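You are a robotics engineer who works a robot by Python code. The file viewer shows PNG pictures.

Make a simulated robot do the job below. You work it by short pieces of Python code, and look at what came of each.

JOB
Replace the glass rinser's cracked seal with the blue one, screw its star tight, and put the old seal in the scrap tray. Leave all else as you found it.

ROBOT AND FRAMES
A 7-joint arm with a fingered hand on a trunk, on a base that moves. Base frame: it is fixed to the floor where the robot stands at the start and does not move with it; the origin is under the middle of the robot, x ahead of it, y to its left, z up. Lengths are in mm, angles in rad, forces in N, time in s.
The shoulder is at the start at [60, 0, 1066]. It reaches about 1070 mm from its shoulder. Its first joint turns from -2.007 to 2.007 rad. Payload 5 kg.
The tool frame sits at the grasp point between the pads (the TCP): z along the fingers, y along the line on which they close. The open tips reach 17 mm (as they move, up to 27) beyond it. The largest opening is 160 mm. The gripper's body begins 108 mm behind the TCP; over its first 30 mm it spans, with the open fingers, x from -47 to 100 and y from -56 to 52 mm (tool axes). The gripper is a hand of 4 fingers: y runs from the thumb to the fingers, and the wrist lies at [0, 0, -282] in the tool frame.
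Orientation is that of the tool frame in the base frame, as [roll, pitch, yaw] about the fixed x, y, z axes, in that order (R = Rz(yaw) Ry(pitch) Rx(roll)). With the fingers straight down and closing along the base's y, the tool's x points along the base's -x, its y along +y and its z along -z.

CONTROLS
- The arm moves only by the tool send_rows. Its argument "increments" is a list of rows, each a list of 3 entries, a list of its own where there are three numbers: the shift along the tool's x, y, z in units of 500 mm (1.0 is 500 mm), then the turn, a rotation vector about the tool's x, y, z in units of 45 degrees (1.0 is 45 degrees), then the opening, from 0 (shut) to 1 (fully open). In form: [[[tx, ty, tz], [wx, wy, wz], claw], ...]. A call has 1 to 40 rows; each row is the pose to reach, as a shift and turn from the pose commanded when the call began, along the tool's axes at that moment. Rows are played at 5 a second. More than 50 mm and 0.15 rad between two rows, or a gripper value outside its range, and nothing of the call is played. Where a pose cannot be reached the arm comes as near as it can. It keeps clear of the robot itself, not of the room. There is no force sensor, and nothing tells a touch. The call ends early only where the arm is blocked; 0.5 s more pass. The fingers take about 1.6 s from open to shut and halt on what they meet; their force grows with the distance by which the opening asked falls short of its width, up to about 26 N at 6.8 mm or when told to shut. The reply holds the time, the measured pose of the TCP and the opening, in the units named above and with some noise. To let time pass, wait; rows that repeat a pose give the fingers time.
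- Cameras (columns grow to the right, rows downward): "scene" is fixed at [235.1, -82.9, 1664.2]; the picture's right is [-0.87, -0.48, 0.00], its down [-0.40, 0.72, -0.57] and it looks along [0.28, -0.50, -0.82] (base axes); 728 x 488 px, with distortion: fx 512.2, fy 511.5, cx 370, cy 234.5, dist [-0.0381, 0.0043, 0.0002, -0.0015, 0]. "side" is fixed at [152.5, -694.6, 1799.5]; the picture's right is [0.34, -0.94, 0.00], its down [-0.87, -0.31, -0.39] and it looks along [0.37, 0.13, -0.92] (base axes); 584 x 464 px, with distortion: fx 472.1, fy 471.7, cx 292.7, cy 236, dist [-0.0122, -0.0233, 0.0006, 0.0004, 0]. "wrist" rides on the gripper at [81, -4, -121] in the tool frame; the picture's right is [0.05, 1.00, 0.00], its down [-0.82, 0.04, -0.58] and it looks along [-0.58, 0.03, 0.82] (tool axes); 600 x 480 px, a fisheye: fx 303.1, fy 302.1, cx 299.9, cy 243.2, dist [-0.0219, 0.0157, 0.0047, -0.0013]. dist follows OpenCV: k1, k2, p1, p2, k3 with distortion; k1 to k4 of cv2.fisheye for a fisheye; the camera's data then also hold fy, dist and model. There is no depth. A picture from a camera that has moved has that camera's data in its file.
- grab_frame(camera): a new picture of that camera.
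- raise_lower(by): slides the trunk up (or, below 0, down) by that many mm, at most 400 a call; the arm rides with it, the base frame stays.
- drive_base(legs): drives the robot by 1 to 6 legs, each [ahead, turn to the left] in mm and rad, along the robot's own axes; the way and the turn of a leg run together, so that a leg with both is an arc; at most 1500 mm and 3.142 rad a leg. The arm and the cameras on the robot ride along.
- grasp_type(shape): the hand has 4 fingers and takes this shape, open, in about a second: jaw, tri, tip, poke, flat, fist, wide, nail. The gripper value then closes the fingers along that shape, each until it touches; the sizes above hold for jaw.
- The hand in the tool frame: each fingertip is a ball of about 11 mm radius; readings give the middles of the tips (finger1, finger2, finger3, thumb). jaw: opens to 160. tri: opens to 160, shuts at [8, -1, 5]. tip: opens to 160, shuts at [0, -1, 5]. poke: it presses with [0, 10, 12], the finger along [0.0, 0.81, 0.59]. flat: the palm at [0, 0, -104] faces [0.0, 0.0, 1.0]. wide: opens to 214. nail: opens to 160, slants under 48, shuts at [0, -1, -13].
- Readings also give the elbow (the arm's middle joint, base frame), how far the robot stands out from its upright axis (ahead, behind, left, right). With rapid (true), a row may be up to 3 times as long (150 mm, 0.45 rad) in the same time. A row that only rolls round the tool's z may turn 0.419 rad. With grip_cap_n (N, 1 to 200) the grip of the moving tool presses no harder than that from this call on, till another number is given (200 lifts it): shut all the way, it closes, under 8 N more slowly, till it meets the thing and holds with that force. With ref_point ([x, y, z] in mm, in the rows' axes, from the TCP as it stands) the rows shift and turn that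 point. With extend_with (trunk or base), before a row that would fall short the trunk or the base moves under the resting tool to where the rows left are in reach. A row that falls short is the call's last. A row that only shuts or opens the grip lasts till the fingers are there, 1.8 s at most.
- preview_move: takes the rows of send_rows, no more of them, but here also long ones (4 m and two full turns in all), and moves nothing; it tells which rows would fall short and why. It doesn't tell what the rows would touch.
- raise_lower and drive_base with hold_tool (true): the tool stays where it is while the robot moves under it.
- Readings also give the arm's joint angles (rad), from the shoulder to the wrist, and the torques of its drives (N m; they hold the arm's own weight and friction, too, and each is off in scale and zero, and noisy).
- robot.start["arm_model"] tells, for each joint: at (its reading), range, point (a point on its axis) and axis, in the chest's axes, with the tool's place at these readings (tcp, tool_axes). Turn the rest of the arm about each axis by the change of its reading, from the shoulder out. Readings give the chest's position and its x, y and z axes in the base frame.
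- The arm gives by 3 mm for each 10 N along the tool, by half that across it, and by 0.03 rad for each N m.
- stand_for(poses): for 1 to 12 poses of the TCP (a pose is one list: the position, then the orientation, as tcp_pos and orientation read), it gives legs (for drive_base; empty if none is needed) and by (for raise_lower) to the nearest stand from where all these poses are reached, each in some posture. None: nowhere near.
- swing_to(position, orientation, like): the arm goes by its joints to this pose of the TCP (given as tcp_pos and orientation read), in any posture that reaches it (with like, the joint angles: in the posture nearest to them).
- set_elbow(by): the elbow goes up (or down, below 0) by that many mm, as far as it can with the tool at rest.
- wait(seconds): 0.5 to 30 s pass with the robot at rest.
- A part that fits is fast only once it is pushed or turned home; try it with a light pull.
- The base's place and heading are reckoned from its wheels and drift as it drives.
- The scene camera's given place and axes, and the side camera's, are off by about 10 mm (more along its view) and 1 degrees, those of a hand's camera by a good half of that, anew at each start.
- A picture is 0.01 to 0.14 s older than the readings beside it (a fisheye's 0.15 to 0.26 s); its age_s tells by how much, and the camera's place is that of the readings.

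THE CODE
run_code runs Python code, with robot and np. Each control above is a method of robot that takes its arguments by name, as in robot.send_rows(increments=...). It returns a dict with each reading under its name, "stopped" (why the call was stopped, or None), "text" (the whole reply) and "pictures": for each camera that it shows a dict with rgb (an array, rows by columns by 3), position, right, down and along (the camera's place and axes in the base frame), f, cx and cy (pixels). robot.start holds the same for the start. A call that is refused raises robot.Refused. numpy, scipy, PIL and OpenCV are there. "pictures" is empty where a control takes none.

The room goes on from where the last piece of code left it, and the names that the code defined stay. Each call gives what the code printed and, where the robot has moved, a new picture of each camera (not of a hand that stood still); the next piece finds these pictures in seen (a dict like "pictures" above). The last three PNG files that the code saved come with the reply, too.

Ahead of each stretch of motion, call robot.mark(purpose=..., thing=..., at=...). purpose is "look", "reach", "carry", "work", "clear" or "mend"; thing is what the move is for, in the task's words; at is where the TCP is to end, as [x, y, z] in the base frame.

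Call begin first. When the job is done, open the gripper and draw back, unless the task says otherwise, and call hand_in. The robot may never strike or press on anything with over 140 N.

Request:
begin()

```text
The code runs in /workdir/runs/start0.
time: 0.0
tcp_pos: [69.6, -541.5, 1075.7]
orientation: [-3.14, 0.0, -3.14]
grip_width: 160.0
shape: jaw
fingertips: [[30.2, 90.0, 6.8], [0.4, 90.3, 7.5], [-30.0, 89.1, 6.9], [-0.2, -91.7, 4.3]]
joint angles: [0.719, 0.545, -1.196, 1.543, 0.0, 1.682, 2.251]
joint torques: [0.7, -16.23, -8.32, -12.21, -0.58, 0.17, -0.11]
elbow: [196.2, -168.8, 1386.2]
trunk travel left (down, up): [-675.0, 315.0]
robot x, y, heading: [2.4, -2.7, 0.0]
stands out: [302.0, 302.0, 345.0, 649.0]
chest position: [1.5, -0.2, 1066.0]
chest axes: [[1.0, 0.0, 0.0], [0.0, 1.0, 0.0001], [0.0, -0.0001, 1.0]]
at 0 s; pictures: scene, wrist, side
```

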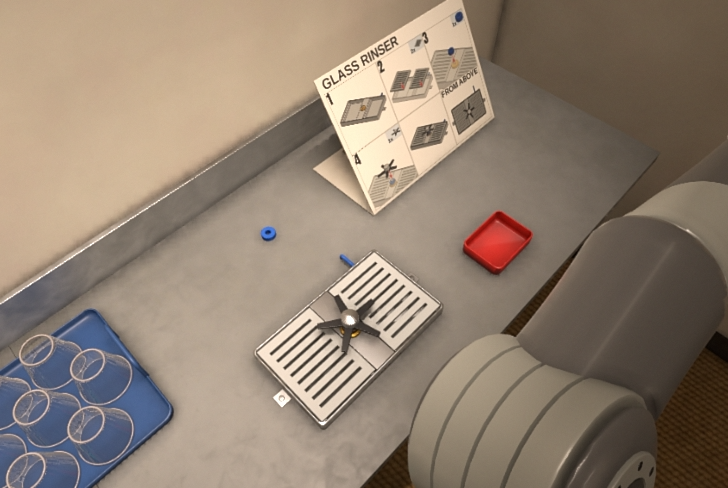

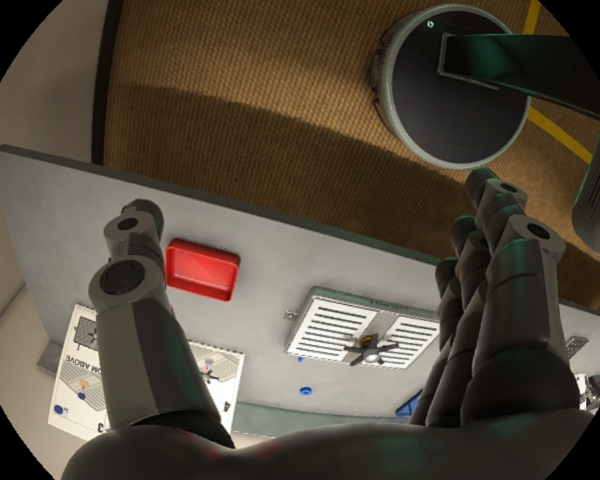

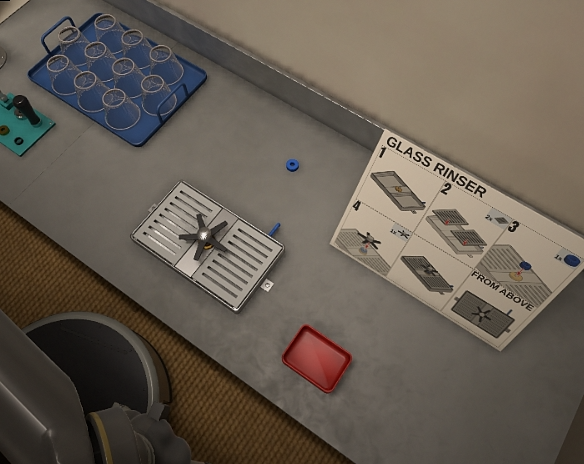

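```python
import numpy as np, cv2, json
from PIL import Image
print(robot.start.keys())
for k,v in robot.start.items():
    if k not in('pictures','text'): print(k, v)
for c,p in robot.start['pictures'].items():
    print(c,{k:v for k,v in p.items() if k!='rgb'})
P0=robot.start['pictures']
def crop(img,x0,y0,x1,y1,s,name):
    im=cv2.resize(img[y0:y1,x0:x1],None,fx=s,fy=s,interpolation=cv2.INTER_CUBIC)
    Image.fromarray(im).save(name)
crop(P0['scene']['rgb'],300,0,510,220,5,'a.png')
crop(P0['side']['rgb'],320,120,584,360,4,'b.png')
crop(P0['scene']['rgb'],240,220,460,440,5,'c.png')
```

```text
dict_keys(['stopped', 'text', 'time', 'tcp_pos', 'orientation', 'grip_width', 'shape', 'fingertips', 'joint angles', 'joint torques', 'elbow', 'trunk travel left (down, up)', 'robot x, y, heading', 'stands out', 'chest position', 'chest axes', 'pictures', 'arm_model'])
stopped None
time 0.0
tcp_pos [69.6, -541.5, 1075.7]
orientation [-3.14, 0.0, -3.14]
grip_width 160.0
shape jaw
fingertips [[30.2, 90.0, 6.8], [0.4, 90.3, 7.5], [-30.0, 89.1, 6.9], [-0.2, -91.7, 4.3]]
joint angles [0.719, 0.545, -1.196, 1.543, 0.0, 1.682, 2.251]
joint torques [0.7, -16.23, -8.32, -12.21, -0.58, 0.17, -0.11]
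elbow [196.2, -168.8, 1386.2]
trunk travel left (down, up) [-675.0, 315.0]
robot x, y, heading [2.4, -2.7, 0.0]
stands out [302.0, 302.0, 345.0, 649.0]
chest position [1.5, -0.2, 1066.0]
chest axes [[1.0, 0.0, 0.0], [0.0, 1.0, 0.0001], [0.0, -0.0001, 1.0]]
arm_model {'at': [0.71855, 0.54489, -1.19503, 1.54235, 0.00087, 1.68302, 2.252], 'range': [[-1.95477, 1.95477], [-0.31416, 2.70526], [-2.56563, 2.56563], [0.03491, 2.56563], [-2.86234, 2.86234], [-2.86234, 2.86234], [-3.00197, 3.00197]], 'point': [[60.0, 0.1, -99.9], [60.0, 0.1, 0.1], [105.3, -39.4, 99.3], [196.1, -167.7, 323.4], [166.0, -295.4, 336.6], [68.5, -540.3, 292.3], [68.5, -540.4, 222.3]], 'axis': [[0.0, -0.0001, -1.0], [0.6582, 0.7528, -0.0001], [0.3902, -0.3411, 0.8552], [0.8404, -0.2475, -0.4821], [-0.3648, -0.9162, -0.1656], [0.5455, -0.6728, -0.4998], [0.0, -0.0006, -1.0]], 'slides': [False, False, False, False, False, False, False], 'tcp': [68.5, -540.5, 10.6], 'tool_axes': [[-1.0, -0.0003, 0.0], [-0.0003, 1.0, -0.0006], [0.0, -0.0006, -1.0]]}
scene {'position': array([ 235.1,  -82.9, 1664.2]), 'right': array([-0.8747, -0.4847,  0.    ]), 'down': array([-0.3983,  0.7186, -0.5701]), 'along': array([ 0.2764, -0.4986, -0.8216]), 'f': 512.2, 'cx': 370.0, 'cy': 234.5, 'fy': 511.5, 'dist': array([-0.0381,  0.0043,  0.0002, -0.0015,  0.    ]), 'model': 'radial', 'age_s': 0.128}
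wrist {'position': array([ -14.5, -546. , 1196.4]), 'right': array([-5.270e-02,  9.987e-01,  5.000e-04]), 'down': array([0.8149, 0.0427, 0.578 ]), 'along': array([ 0.5772,  0.0309, -0.816 ]), 'f': 303.1, 'cx': 299.9, 'cy': 243.2, 'fy': 302.1, 'dist': array([-0.0219,  0.0157,  0.0047, -0.0013]), 'model': 'fisheye', 'age_s': 0.205}
side {'position': array([ 152.5, -694.6, 1799.5]), 'right': array([ 0.3386, -0.9409,  0.    ]), 'down': array([-0.8667, -0.3119, -0.3893]), 'along': array([ 0.3663,  0.1318, -0.9211]), 'f': 472.1, 'cx': 292.7, 'cy': 236.0, 'fy': 471.7, 'dist': array([-0.0122, -0.0233,  0.0006,  0.0004,  0.    ]), 'model': 'radial', 'age_s': 0.131}
at 0 s; pictures: a.png, b.png, c.png
```

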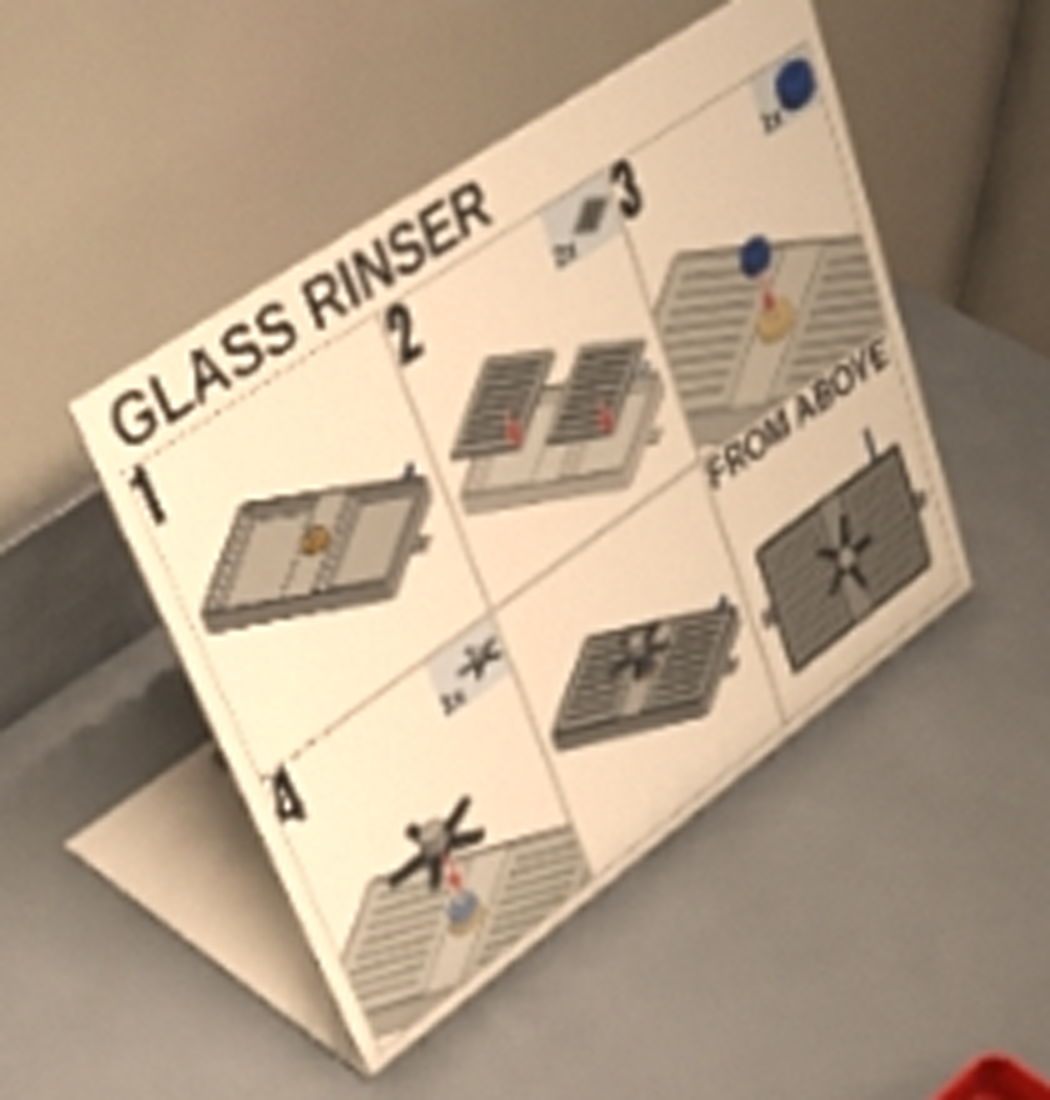

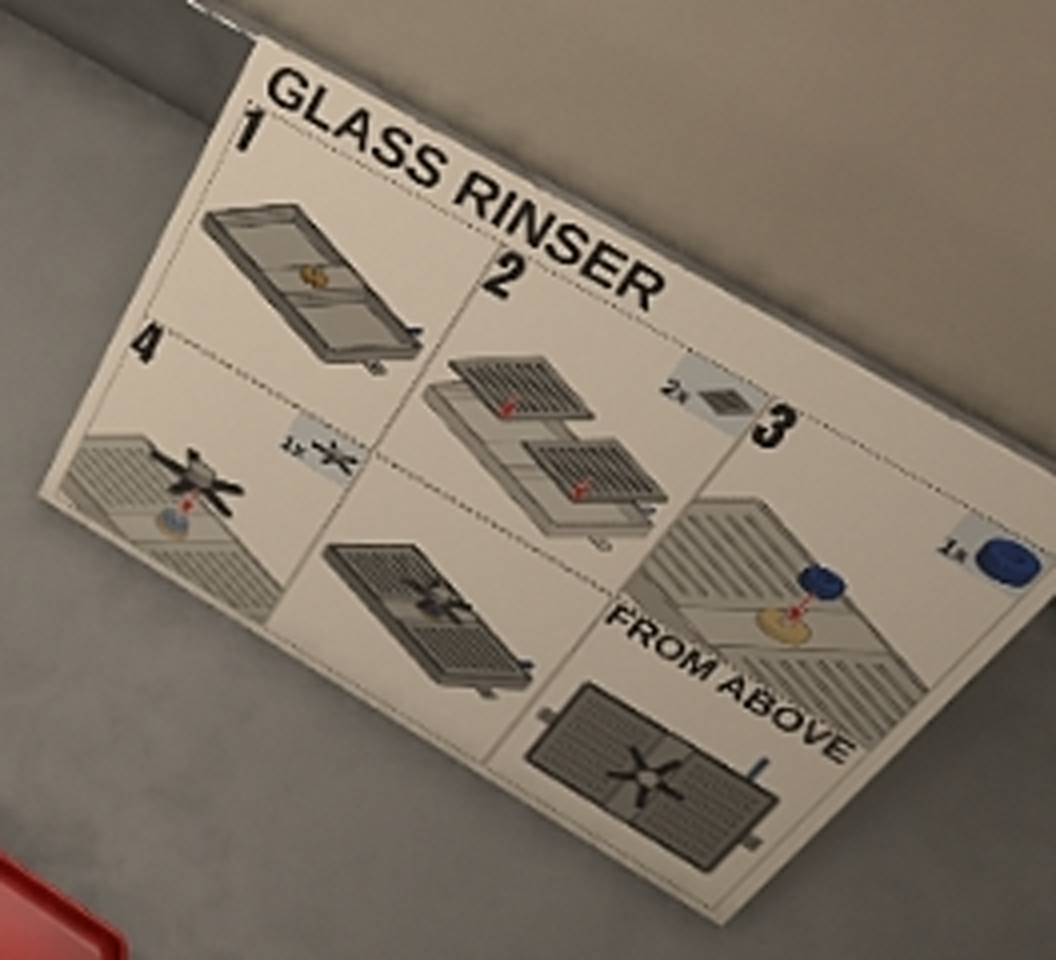

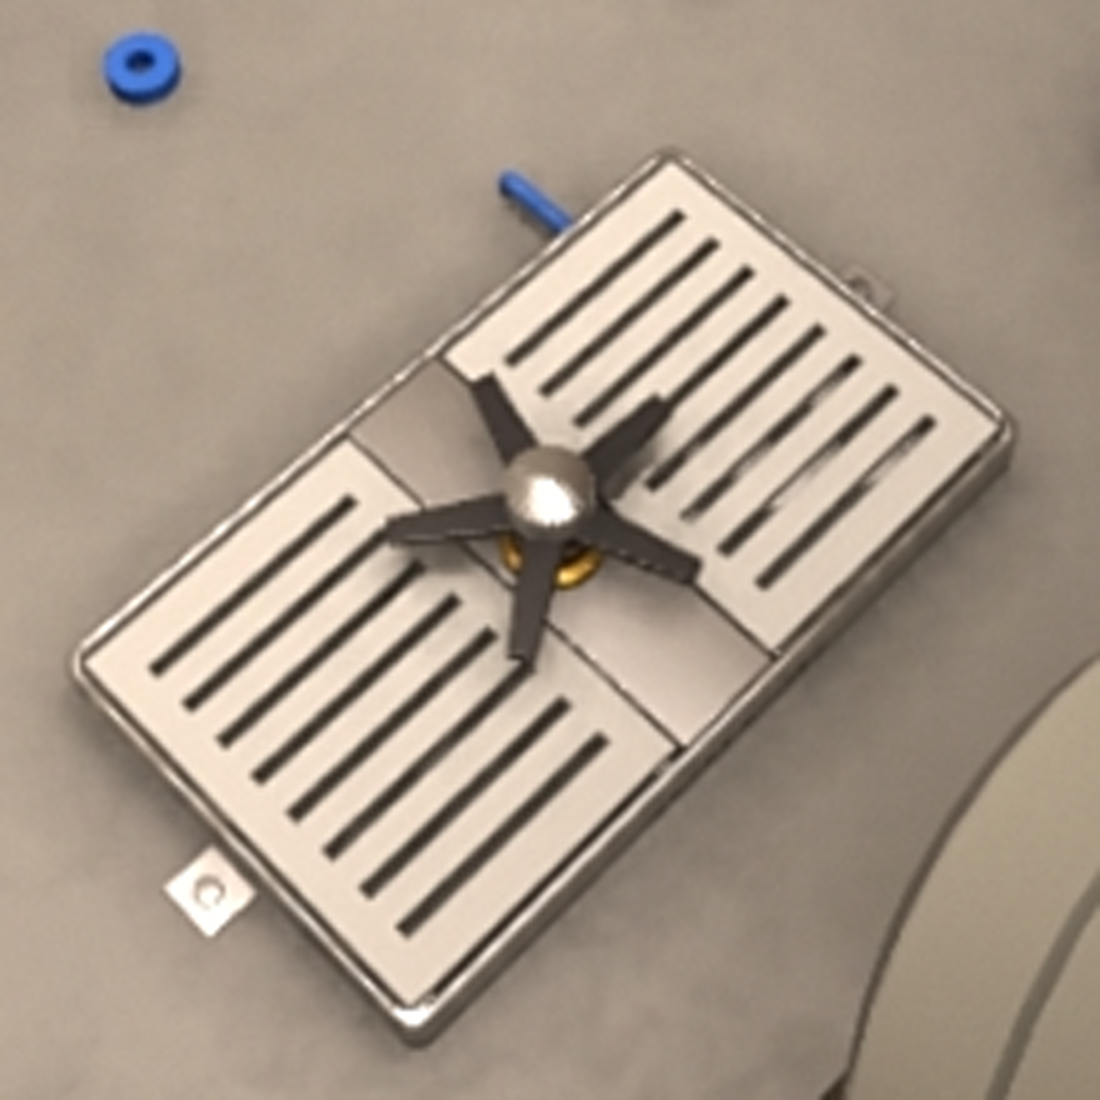

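```python
crop(P0['side']['rgb'],120,140,320,330,5,'a.png')
crop(P0['wrist']['rgb'],270,270,460,410,6,'b.png')
crop(P0['side']['rgb'],0,0,220,200,5,'c.png')
```

```text
at 0 s; pictures: a.png, b.png, c.png
```

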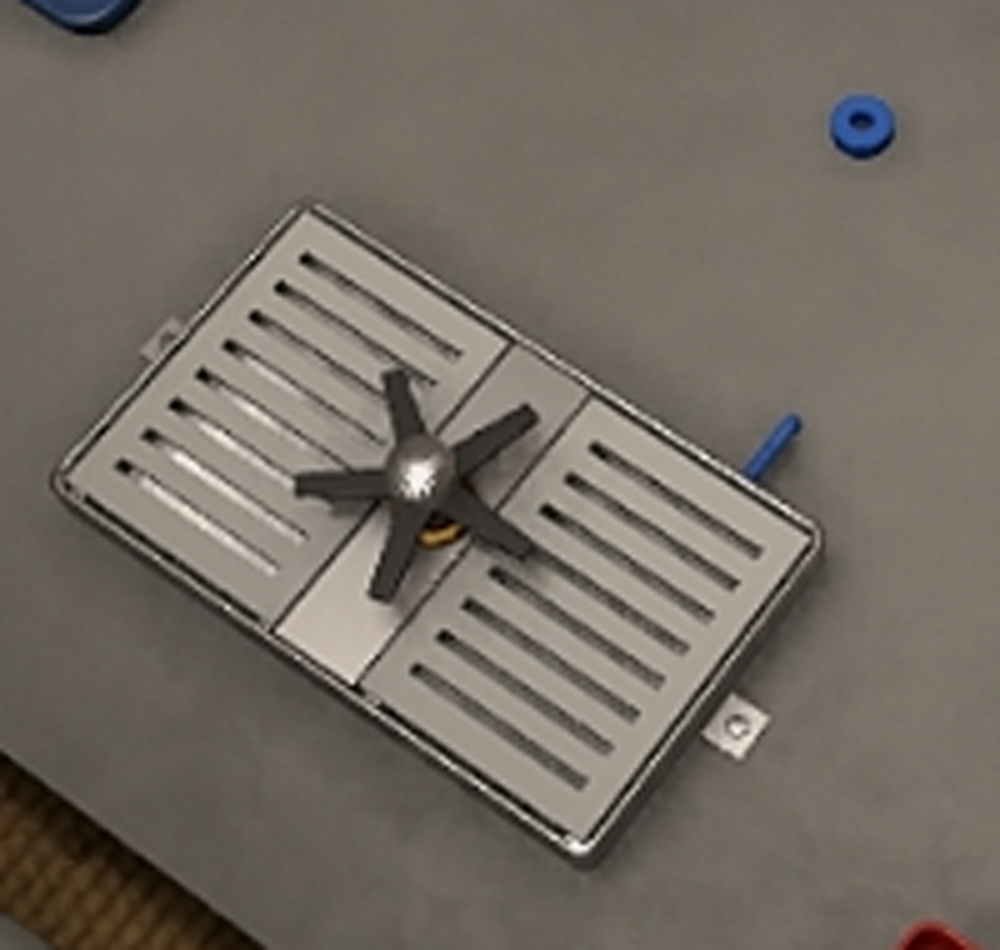

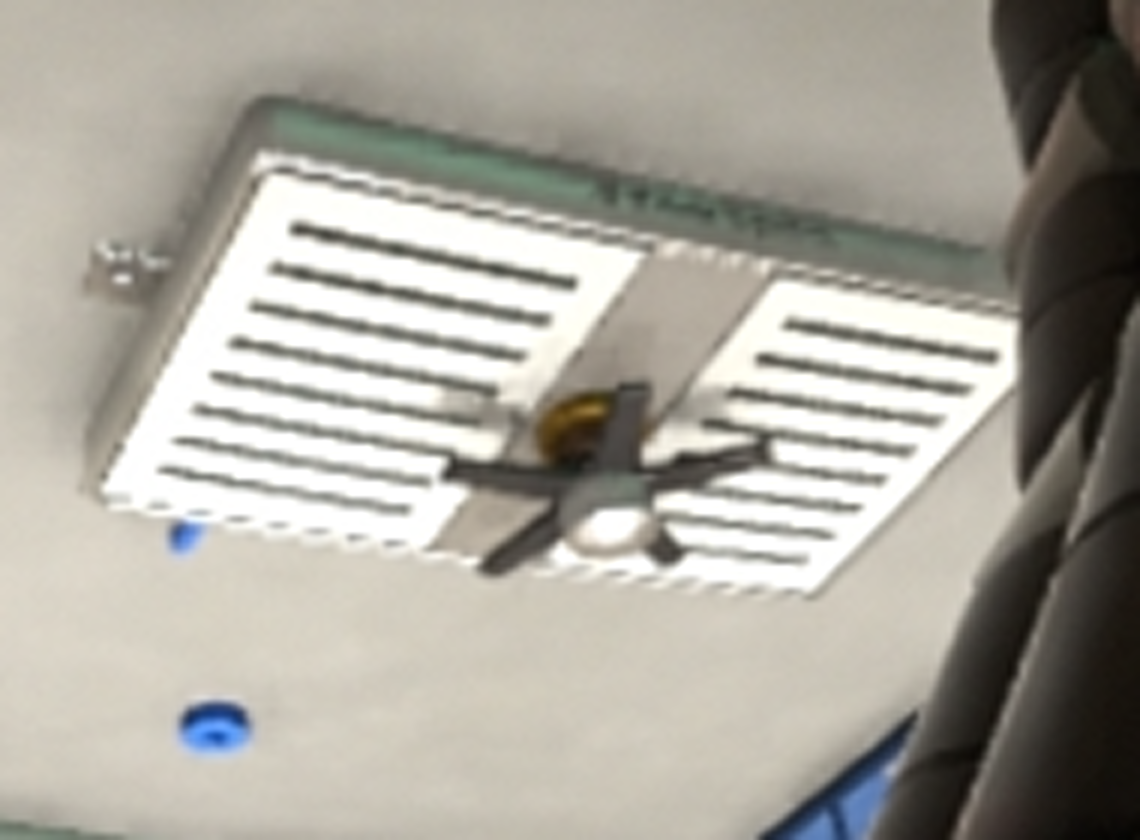

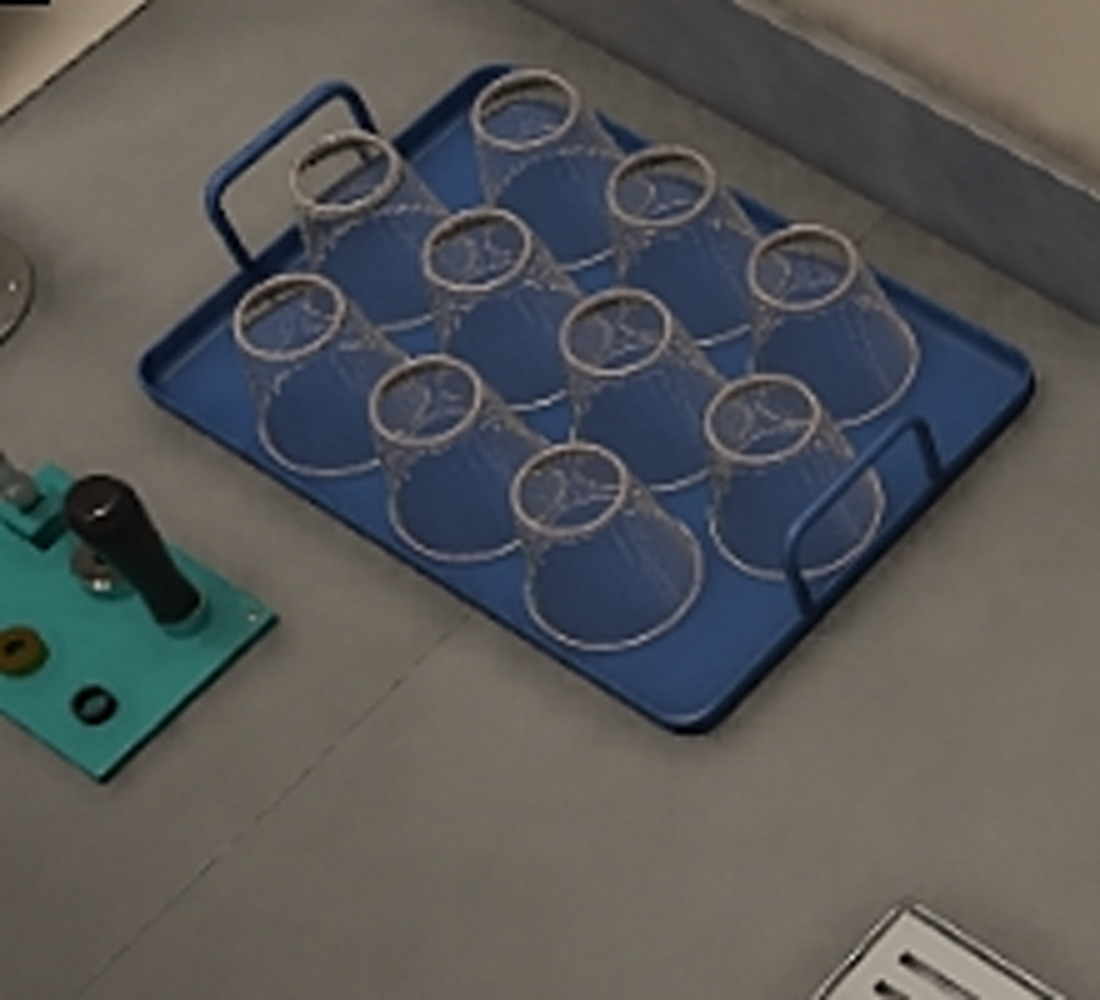

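```python
from scipy.spatial.transform import Rotation as Rot
from scipy.optimize import least_squares
def Kof(c): return np.array([[c['f'],0,c['cx']],[0,c['fy'],c['cy']],[0,0,1.]])
def Rof(c):
    R=np.array([c['right'],c['down'],c['along']],float)
    u,s,vt=np.linalg.svd(R); return u@vt
def ray(c,uv):
    p=np.array(uv,float).reshape(1,1,2)
    if c['model']=='fisheye': n=cv2.fisheye.undistortPoints(p,Kof(c),np.array(c['dist'],float))
    else: n=cv2.undistortPoints(p,Kof(c),np.array(c['dist'],float))
    n=n.ravel(); d=Rof(c).T@np.array([n[0],n[1],1]); return np.array(c['position'],float),d/np.linalg.norm(d)
def proj(c,X):
    X=np.atleast_2d(np.array(X,float)); Y=(X-c['position'])@Rof(c).T
    if c['model']=='fisheye':
        r=np.hypot(Y[:,0],Y[:,1]); th=np.arctan2(r,Y[:,2]); k=c['dist']
        td=th*(1+k[0]*th**2+k[1]*th**4+k[2]*th**6+k[3]*th**8)
        s=td/np.maximum(r,1e-9)
        return np.c_[c['f']*Y[:,0]*s+c['cx'],c['fy']*Y[:,1]*s+c['cy']]
    uv,_=cv2.projectPoints(Y,np.zeros(3),np.zeros(3),Kof(c),np.array(c['dist'],float)); return uv.reshape(-1,2)
def tri(obs):
    A=np.zeros((3,3));b=np.zeros(3);rs=[]
    for c,uv in obs:
        o,d=ray(c,uv);M=np.eye(3)-np.outer(d,d);A+=M;b+=M@o;rs.append((o,M))
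    X=np.linalg.solve(A,b); return X,[round(float(np.linalg.norm(M@(X-o))),1) for o,M in rs]
def onz(c,uv,z):
    o,d=ray(c,uv); return o+d*(z-o[2])/d[2]
def un(x0,y0,s,X,Y): return (x0+(X+.5)/s-.5,y0+(Y+.5)/s-.5)
sc=lambda X,Y:un(240,220,5,X,Y); sd=lambda X,Y:un(120,140,5,X,Y); wr=lambda X,Y:un(270,270,6,X,Y)
pts={
'seal':dict(scene=sc(141,62),side=sd(862,121),wrist=wr(215,737)),
'g_nearleft':dict(scene=sc(412,1005),side=sd(72,478)),
'g_farleft':dict(scene=sc(88,663),side=sd(309,212),wrist=wr(812,590)),
'g_farright':dict(scene=sc(672,162),side=sd(811,538),wrist=wr(108,490)),
'g_nearright':dict(scene=sc(997,421),side=sd(574,835),wrist=wr(268,177)),
'tabL':dict(scene=sc(209,890),side=sd(168,340)),
'tabR':dict(scene=sc(865,290),side=sd(737,726),wrist=wr(122,266)),
'hose':dict(scene=sc(509,181),side=sd(793,422),wrist=wr(182,543)),
'dome':dict(scene=sc(550,490),side=sd(420,470),wrist=wr(608,520)),
'tipA':dict(scene=sc(482,378),side=sd(533,411),wrist=wr(487,572)),
'tipB':dict(scene=sc(661,402),side=sd(528,549),wrist=wr(447,468)),
'tipC':dict(scene=sc(698,570),side=sd(379,597),wrist=wr(633,386)),
'tipD':dict(scene=sc(521,657),side=sd(297,485),wrist=wr(772,450)),
'tipE':dict(scene=sc(389,530),side=sd(394,372),wrist=wr(675,560)),
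}
np.set_printoptions(precision=1,suppress=True,linewidth=150)
for n,o in pts.items():
    print(n,tri([(P0[c],uv) for c,uv in o.items()]),tri([(P0[c],uv) for c,uv in o.items() if c!='wrist']))
print(tri([(P0['scene'],(498,240)),(P0['side'],(317,358)),(P0['wrist'],(202,270))]))
```

```text
seal (array([ 698.6, -493.4,  842.3]), [7.9, 6.8, 1.4]) (array([ 699.8, -493.4,  839.1]), [7.3, 7.3])
g_nearleft (array([ 407.8, -233.3,  854.4]), [5.2, 5.2]) (array([ 407.8, -233.3,  854.4]), [5.2, 5.2])
g_farleft (array([ 561.5, -275.6,  856.4]), [6.1, 5.6, 0.6]) (array([ 561.8, -275.4,  855.2]), [5.8, 5.8])
g_farright (array([ 488.5, -544.7,  855.1]), [7.0, 6.8, 1.3]) (array([ 489.1, -545.7,  852.7]), [6.8, 6.8])
g_nearright (array([ 334. , -502.5,  857.9]), [5.4, 5.7, 2.0]) (array([ 333.7, -501.1,  860.5]), [5.4, 5.4])
tabL (array([ 487.9, -235.3,  838.1]), [5.3, 5.3]) (array([ 487.9, -235.3,  838.1]), [5.3, 5.3])
tabR (array([ 405.1, -542.4,  829.8]), [6.8, 7.6, 1.0]) (array([ 405. , -542.4,  831.9]), [7.2, 7.2])
hose (array([ 543.5, -516.3,  840. ]), [7.2, 6.5, 0.8]) (array([ 544.2, -516.6,  837.5]), [6.8, 6.8])
dome (array([ 448.7, -389.4,  893.7]), [5.8, 5.8, 1.1]) (array([ 448.2, -388.7,  895.6]), [5.7, 5.7])
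tipA (array([ 493.5, -419.1,  883.6]), [6.1, 5.8, 0.4]) (array([ 493.5, -418.9,  883.2]), [5.9, 5.9])
tipB (array([ 435.4, -441.5,  881.5]), [5.8, 5.6, 0.7]) (array([ 435.2, -441.1,  882. ]), [5.7, 5.7])
tipC (array([ 394.7, -392.5,  882.1]), [5.7, 5.7, 1.1]) (array([ 394.2, -391.9,  884. ]), [5.6, 5.6])
tipD (array([ 429.6, -338.6,  882. ]), [5.2, 5.0, 0.7]) (array([ 429.4, -338.2,  882.7]), [5.1, 5.1])
tipE (array([ 490.7, -355.4,  883.1]), [5.6, 5.5, 0.2]) (array([ 490.8, -355.3,  882.9]), [5.6, 5.6])
(array([ 294.6, -688.9,  844.8]), [7.3, 7.5, 3.8])
at 0 s; pictures: none, as the robot has not moved
```

```python
def grab(cam,n=6):
    ims=[];c=None;pos=[];Rs=[]
    for i in range(n):
        r=robot.grab_frame(camera=cam); c=r['pictures'][cam]; ims.append(c['rgb'].astype(np.float32)); pos.append(c['position']); Rs.append([c['right'],c['down'],c['along']])
    c=dict(c); c['rgb']=np.clip(np.mean(ims,0)+.5,0,255).astype(np.uint8); c['f32']=np.mean(ims,0)
    c['position']=np.mean(pos,0); c['pos_sd']=np.std(pos,0); R=np.mean(Rs,0); c['right'],c['down'],c['along']=R
    return c
r=robot.grab_frame(camera='wrist'); print({k:v for k,v in r.items() if k!='pictures'})
A0={c:grab(c,8) for c in('scene','side','wrist')}
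print(A0['wrist']['pos_sd'])
def crop(img,x0,y0,x1,y1,s,name,gamma=1.0,rot=False):
    im=cv2.resize(img[y0:y1,x0:x1],None,fx=s,fy=s,interpolation=cv2.INTER_CUBIC)
    if gamma!=1: im=(255*(np.clip(im,0,255)/255.)**gamma)
    im=np.clip(im,0,255).astype(np.uint8)
    if rot: im=im[::-1,::-1]
    Image.fromarray(im).save(name); return im
crop(A0['scene']['f32'],310,285,390,360,13,'a.png',0.7)
crop(A0['side']['f32'],170,205,240,270,14,'b.png',0.7)
crop(A0['wrist']['f32'],335,320,410,375,14,'c.png',0.7)
for uv in [(352,488),(450,390),(520,310),(600,220),(658,156)]: print('edge',onz(P0['scene'],uv,830))
for uv in [(0,203),(150,312),(354,463)]: print('edge side',onz(P0['side'],uv,830))
for uv in [(375,214),(495,119),(313,169)]: print('card',onz(P0['scene'],uv,830))
print(tri([(P0['scene'],(314,80)),(P0['side'],(384,129))]))
poses=[[448,-389,885,np.pi,0,np.pi],[699,-493,830,np.pi,0,np.pi],[699,-493,900,np.pi,0,np.pi],[295,-689,860,np.pi,0,np.pi]]
print(robot.stand_for(poses=poses))
```

```text
{'stopped': None, 'text': 'taken', 'taken': ''}
[0. 0. 0.]
edge [ 316.4 -175.1  830. ]
edge [ 249.6 -380.6  830. ]
edge [ 198.  -575.2  830. ]
edge [ 122.3 -848.5  830. ]
edge [   51.6 -1093.2   830. ]
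edge side [386.6 111.3 830. ]
edge side [ 274.6 -333.5  830. ]
edge side [ 145.4 -818.2  830. ]
card [ 531.5 -638.7  830. ]
card [  418.4 -1023.8   830. ]
card [ 708.5 -681.1  830. ]
(array([ 682.1, -677.2, 1087.1]), [6.7, 6.7])
{'stopped': None, 'text': 'legs: [[0.0, -0.785], [212.1, 0.0], [0.0, 0.785]]\nby: 0.0', 'legs': [[0.0, -0.785], [212.1, 0.0], [0.0, 0.785]], 'by': 0.0, 'pictures': {}}
at 0 s; pictures: scene, wrist, side, a.png, b.png, c.png
```

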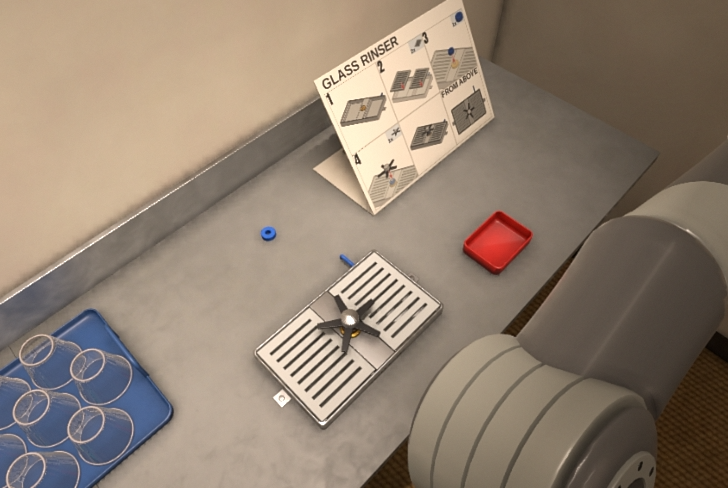

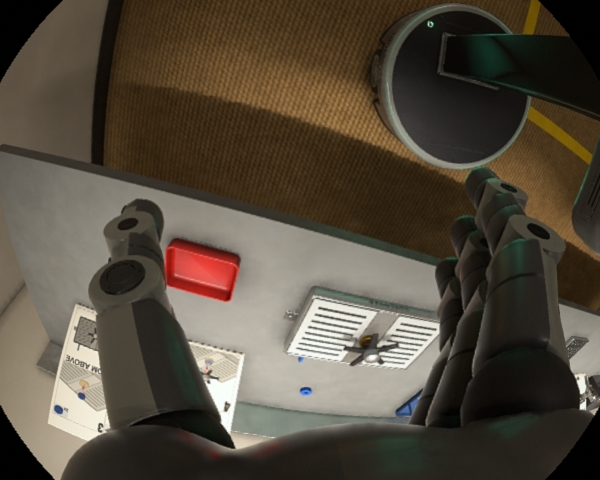

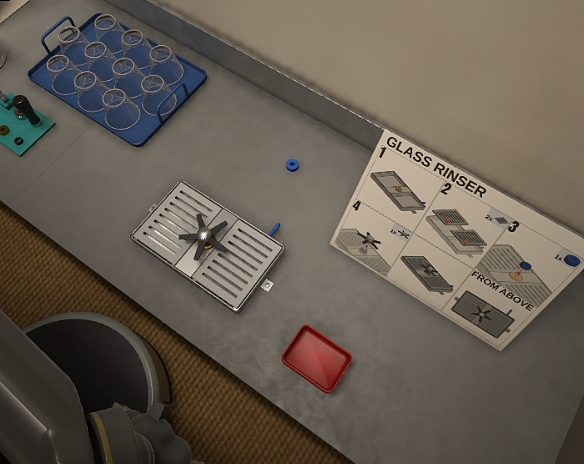

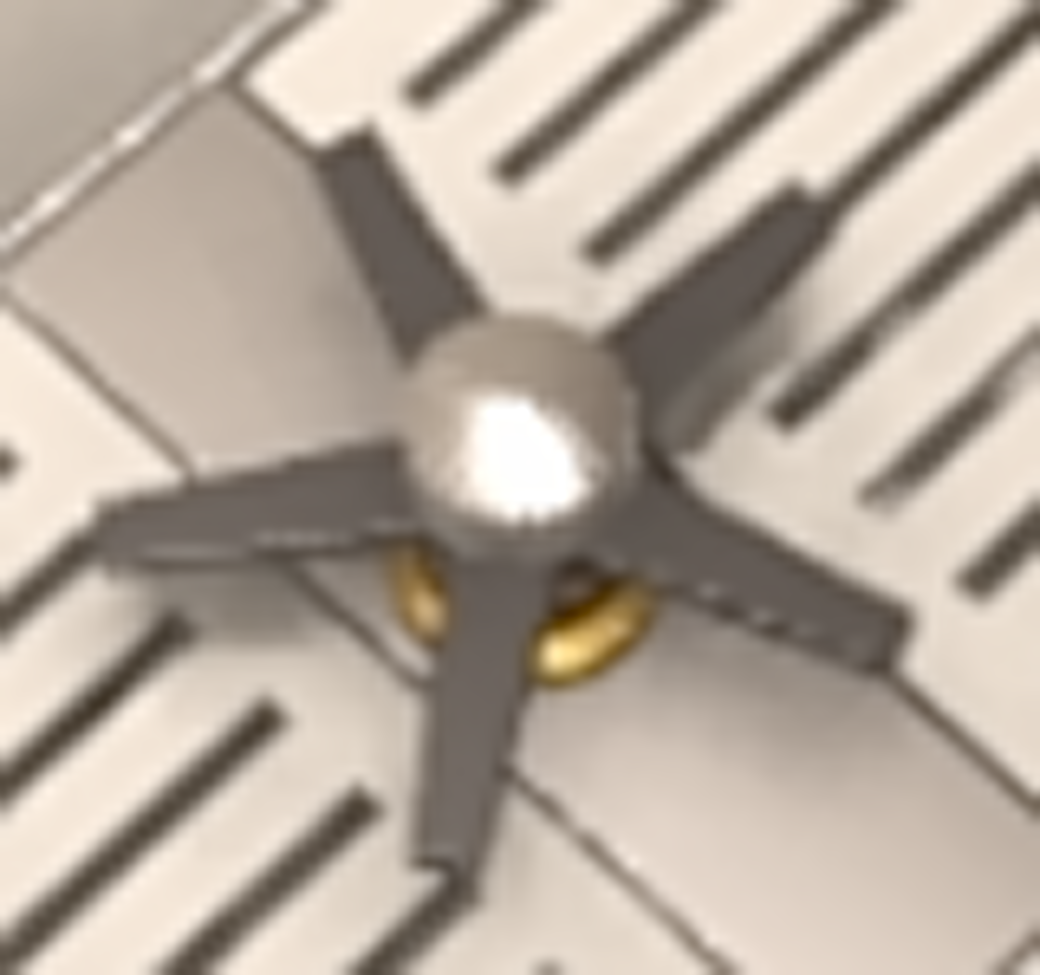

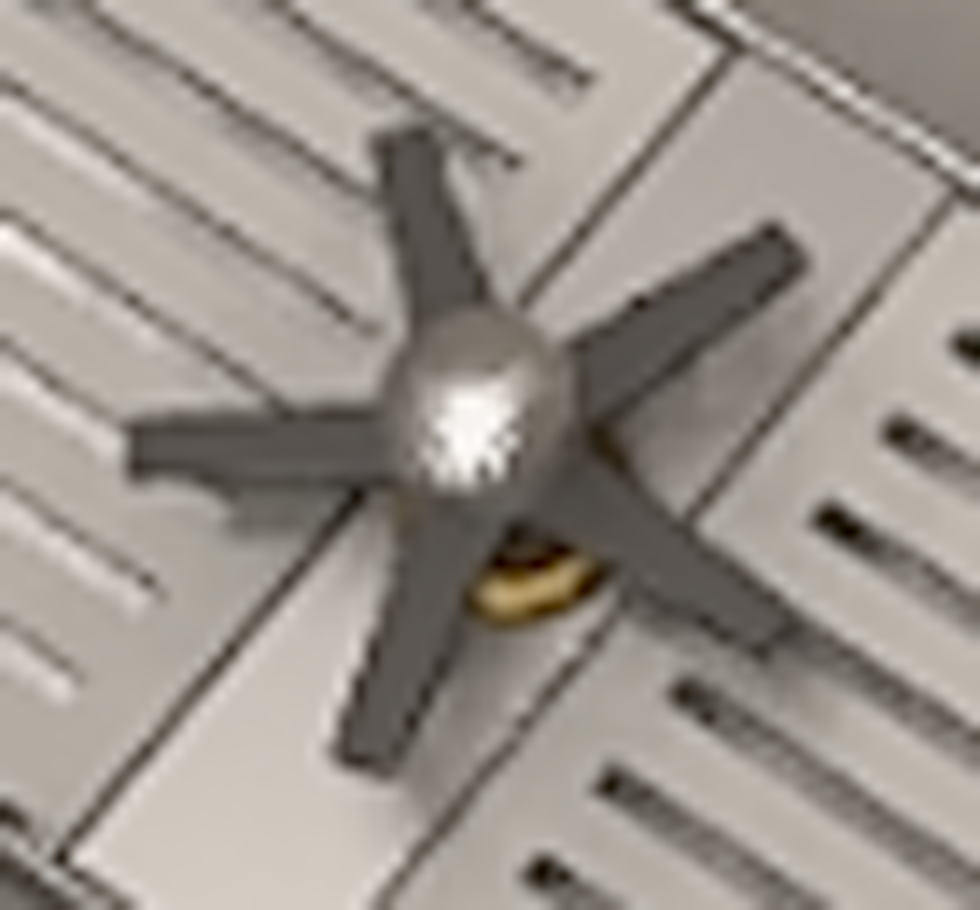

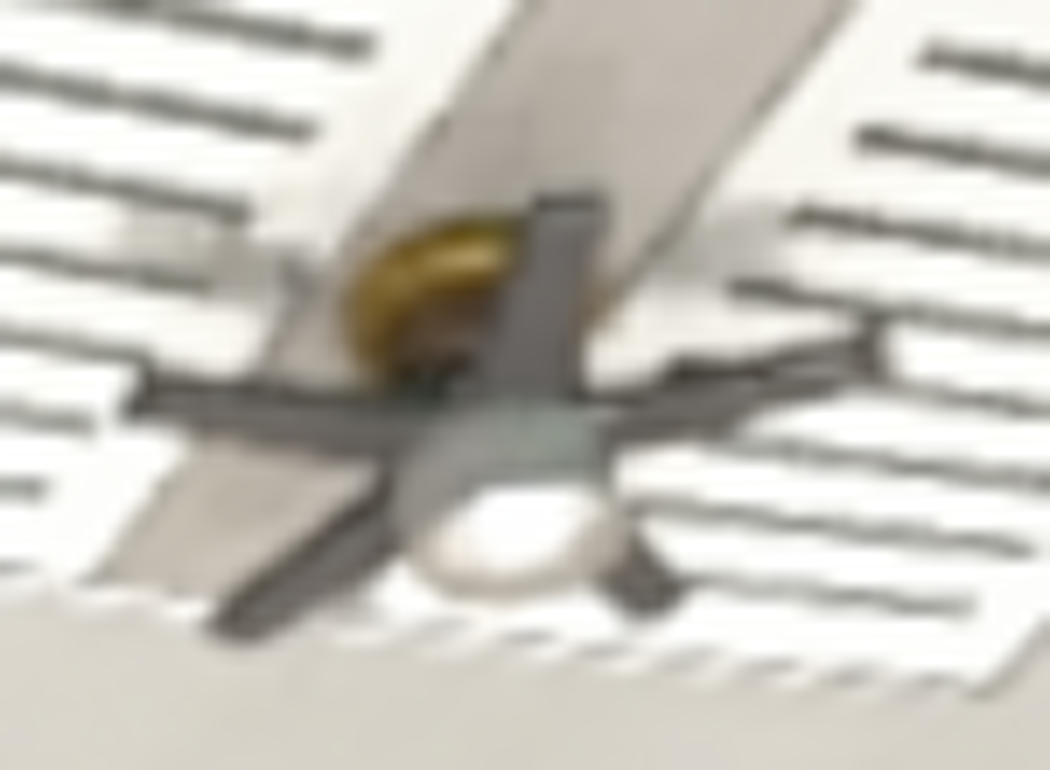

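```python
AM=robot.start['arm_model']
q0=np.array(AM['at']);PT=np.array(AM['point']);AX=np.array(AM['axis']);AX/=np.linalg.norm(AX,axis=1)[:,None];RNG=np.array(AM['range'])
def fk(q,chest=(1.5,-0.2,1066),head=0.):
    R=np.eye(3);t=np.zeros(3);js=[]
    for i in range(7):
        js.append(R@PT[i]+t)
        Ri=Rot.from_rotvec(AX[i]*(q[i]-q0[i])).as_matrix(); ti=PT[i]-Ri@PT[i]
        t=R@ti+t;R=R@Ri
    Rh=Rot.from_euler('z',head).as_matrix()
    p=Rh@(R@np.array(AM['tcp'])+t)+chest; Rt=Rh@R@np.array(AM['tool_axes']).T
    return p,Rt,[Rh@j+chest for j in js]
def Rdown(a):  # tool x axis points to azimuth a (deg), z down
    a=np.radians(a); x=np.array([np.cos(a),np.sin(a),0]); z=np.array([0,0,-1.]); return np.c_[x,np.cross(z,x),z]
def ik(p,R,qs,chest=(1.5,-0.2,1066),head=0.):
    def f(q):
        pp,RR,_=fk(q,chest,head); return np.r_[pp-p,300*Rot.from_matrix(RR@R.T).as_rotvec(),0.5*(q-qs)]
    s=least_squares(f,np.clip(qs,RNG[:,0]+1e-3,RNG[:,1]-1e-3),bounds=(RNG[:,0],RNG[:,1])); return s.x,np.linalg.norm(s.fun[:6])
np.set_printoptions(precision=2,suppress=True,linewidth=150)
print(max(np.linalg.norm(fk(np.r_[q0[:3],a,q0[4:]])[2][5]-fk(q0)[2][1]) for a in np.linspace(0.04,1,50)))
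for d in (0,80,120,150):
    ch=(1.5+d,0,1066)
    for n,p,a in [('star',(448,-389,885),180),('seal',(699,-493,835),180),('sealup',(699,-493,900),180),('tray',(295,-689,880),180)]:
        q,e=ik(np.array(p,float),Rdown(a),q0,ch); print(d,n,q,round(e,1),fk(q,ch)[2][3])
crop(A0['wrist']['f32'],340,0,600,300,4,'a.png',0.5)
```

```text
783.914690563433
0 star [-0.02  0.85 -1.15  1.76  0.48  1.34  2.92] 0.0 [ 362.63  -30.91 1310.16]
0 seal [ 0.47  1.72 -2.4   0.58  1.57  2.27  3.  ] 29.9 [ 394.62 -198.35 1036.87]
0 sealup [ 0.51  1.61 -2.48  0.48  1.57  2.35  3.  ] 28.8 [ 387.58 -211.27 1080.36]
0 tray [ 0.87  1.15 -0.95  0.92  0.34  1.67  2.62] 0.0 [ 270.66 -296.99 1204.63]
80 star [-0.01  0.76 -1.21  1.94  0.49  1.25  2.79] 0.0 [ 419.61  -33.08 1335.84]
80 seal [ 0.32  1.41 -1.36  0.83  0.72  1.86  3.  ] 0.0 [ 493.51 -155.56 1121.43]
80 sealup [ 0.35  1.3  -1.31  0.76  0.57  1.94  3.  ] 0.0 [ 481.5  -163.9  1159.44]
80 tray [ 0.92  1.09 -0.95  1.06  0.36  1.6   2.5 ] 0.0 [ 330.32 -300.56 1224.7 ]
120 star [ 0.    0.72 -1.24  2.02  0.49  1.21  2.73] 0.0 [ 447.51  -37.56 1347.22]
120 seal [ 0.29  1.26 -1.14  1.04  0.57  1.66  3.  ] 0.0 [ 528.77 -140.49 1170.24]
120 sealup [ 0.31  1.16 -1.12  0.99  0.44  1.75  3.  ] 0.0 [ 515.04 -144.08 1204.55]
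120 tray [ 0.96  1.07 -0.95  1.11  0.36  1.58  2.44] 0.0 [ 356.9  -305.05 1231.39]
150 star [ 0.02  0.7  -1.26  2.07  0.49  1.18  2.68] 0.0 [ 468.03  -42.37 1355.23]
150 seal [ 0.29  1.16 -1.04  1.16  0.51  1.54  3.  ] 0.0 [ 549.35 -137.2  1201.05]
150 sealup [ 0.31  1.07 -1.04  1.12  0.39  1.65  3.  ] 0.0 [ 534.62 -137.42 1233.11]
150 tray [ 0.99  1.06 -0.95  1.13  0.36  1.57  2.4 ] 0.0 [ 375.61 -309.25 1235.14]
at 0 s; pictures: a.png
```

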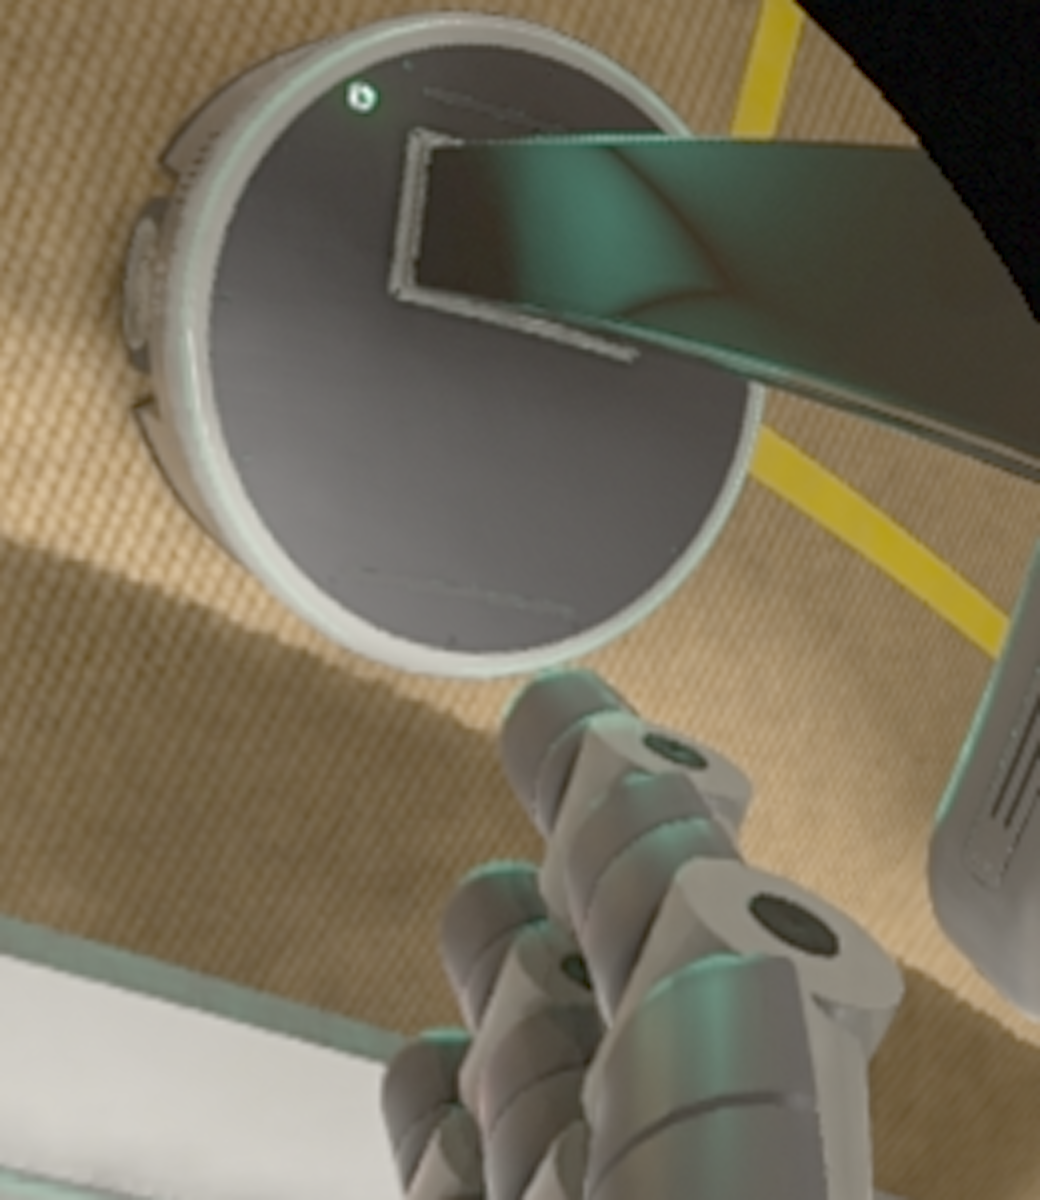

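```python
LOG=[]
def show(r):
    print({k:r[k] for k in ('stopped','time','tcp_pos','orientation','grip_width','fingertips','joint angles','joint torques','robot x, y, heading','chest position') if k in r}); LOG.append({k:v for k,v in r.items() if k!='pictures'})
robot.mark(purpose='reach',thing="glass rinser's star",at=[456,-389,885])
r=robot.drive_base(legs=[[120,0]]); show(r)
r=robot.grasp_type(shape='tip'); show(r); print(r['text'])
A1={c:grab(c,6) for c in('scene','side','wrist')}; r1=r
print({k:v for k,v in A1['wrist'].items() if k not in('rgb','f32')})
crop(A1['wrist']['f32'],0,0,600,480,2,'a.png',0.7)
```

```text
{'stopped': None, 'time': 1.6, 'tcp_pos': [188.3, -540.4, 1076.6], 'orientation': [-3.14, 0.0, -3.138], 'grip_width': 160.0, 'fingertips': [[30.2, 90.0, 6.8], [0.4, 90.3, 7.5], [-30.0, 89.1, 6.9], [-0.2, -91.7, 4.3]], 'joint angles': [0.719, 0.545, -1.196, 1.543, 0.0, 1.682, 2.251], 'joint torques': [0.78, -16.52, -7.93, -12.25, -0.49, 0.21, -0.15], 'robot x, y, heading': [118.6, 2.4, -0.0], 'chest position': [119.5, -1.0, 1065.8]}
{'stopped': None, 'time': 2.5, 'tcp_pos': [188.4, -540.4, 1076.5], 'orientation': [-3.14, 0.0, -3.138], 'grip_width': 160.0, 'fingertips': [[30.0, 123.3, -14.3], [0.4, 90.3, 7.5], [-29.9, 122.6, -13.8], [-0.1, -92.8, 4.0]], 'joint angles': [0.719, 0.545, -1.196, 1.543, 0.0, 1.682, 2.251], 'joint torques': [0.6, -16.21, -8.4, -12.26, -0.58, 0.17, -0.11], 'robot x, y, heading': [118.4, 2.4, -0.0], 'chest position': [119.5, -1.0, 1065.8]}
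time: 2.5
tcp_pos: [188.4, -540.4, 1076.5]
orientation: [-3.14, 0.0, -3.138]
grip_width: 160.0
shape: tip
fingertips: [[30.0, 123.3, -14.3], [0.4, 90.3, 7.5], [-29.9, 122.6, -13.8], [-0.1, -92.8, 4.0]]
joint angles: [0.719, 0.545, -1.196, 1.543, 0.0, 1.682, 2.251]
joint torques: [0.6, -16.21, -8.4, -12.26, -0.58, 0.17, -0.11]
elbow: [318.8, -167.7, 1388.8]
trunk travel left (down, up): [-675.0, 315.0]
robot x, y, heading: [118.4, 2.4, -0.0]
stands out: [302.0, 302.0, 345.0, 649.0]
chest position: [119.5, -1.0, 1065.8]
chest axes: [[1.0, 0.0006, 0.0], [-0.0006, 1.0, 0.0001], [0.0, -0.0001, 1.0]]
{'position': array([ 106.5, -544.6, 1198.7]), 'right': array([-0.05,  1.  , -0.  ]), 'down': array([0.82, 0.04, 0.58]), 'along': array([ 0.58,  0.03, -0.82]), 'f': 303.1, 'cx': 299.9, 'cy': 243.2, 'fy': 302.1, 'dist': array([-0.02,  0.02,  0.  , -0.  ]), 'model': 'fisheye', 'age_s': 0.188, 'pos_sd': array([0., 0., 0.])}
at 3 s; pictures: scene, wrist, side, a.png
```

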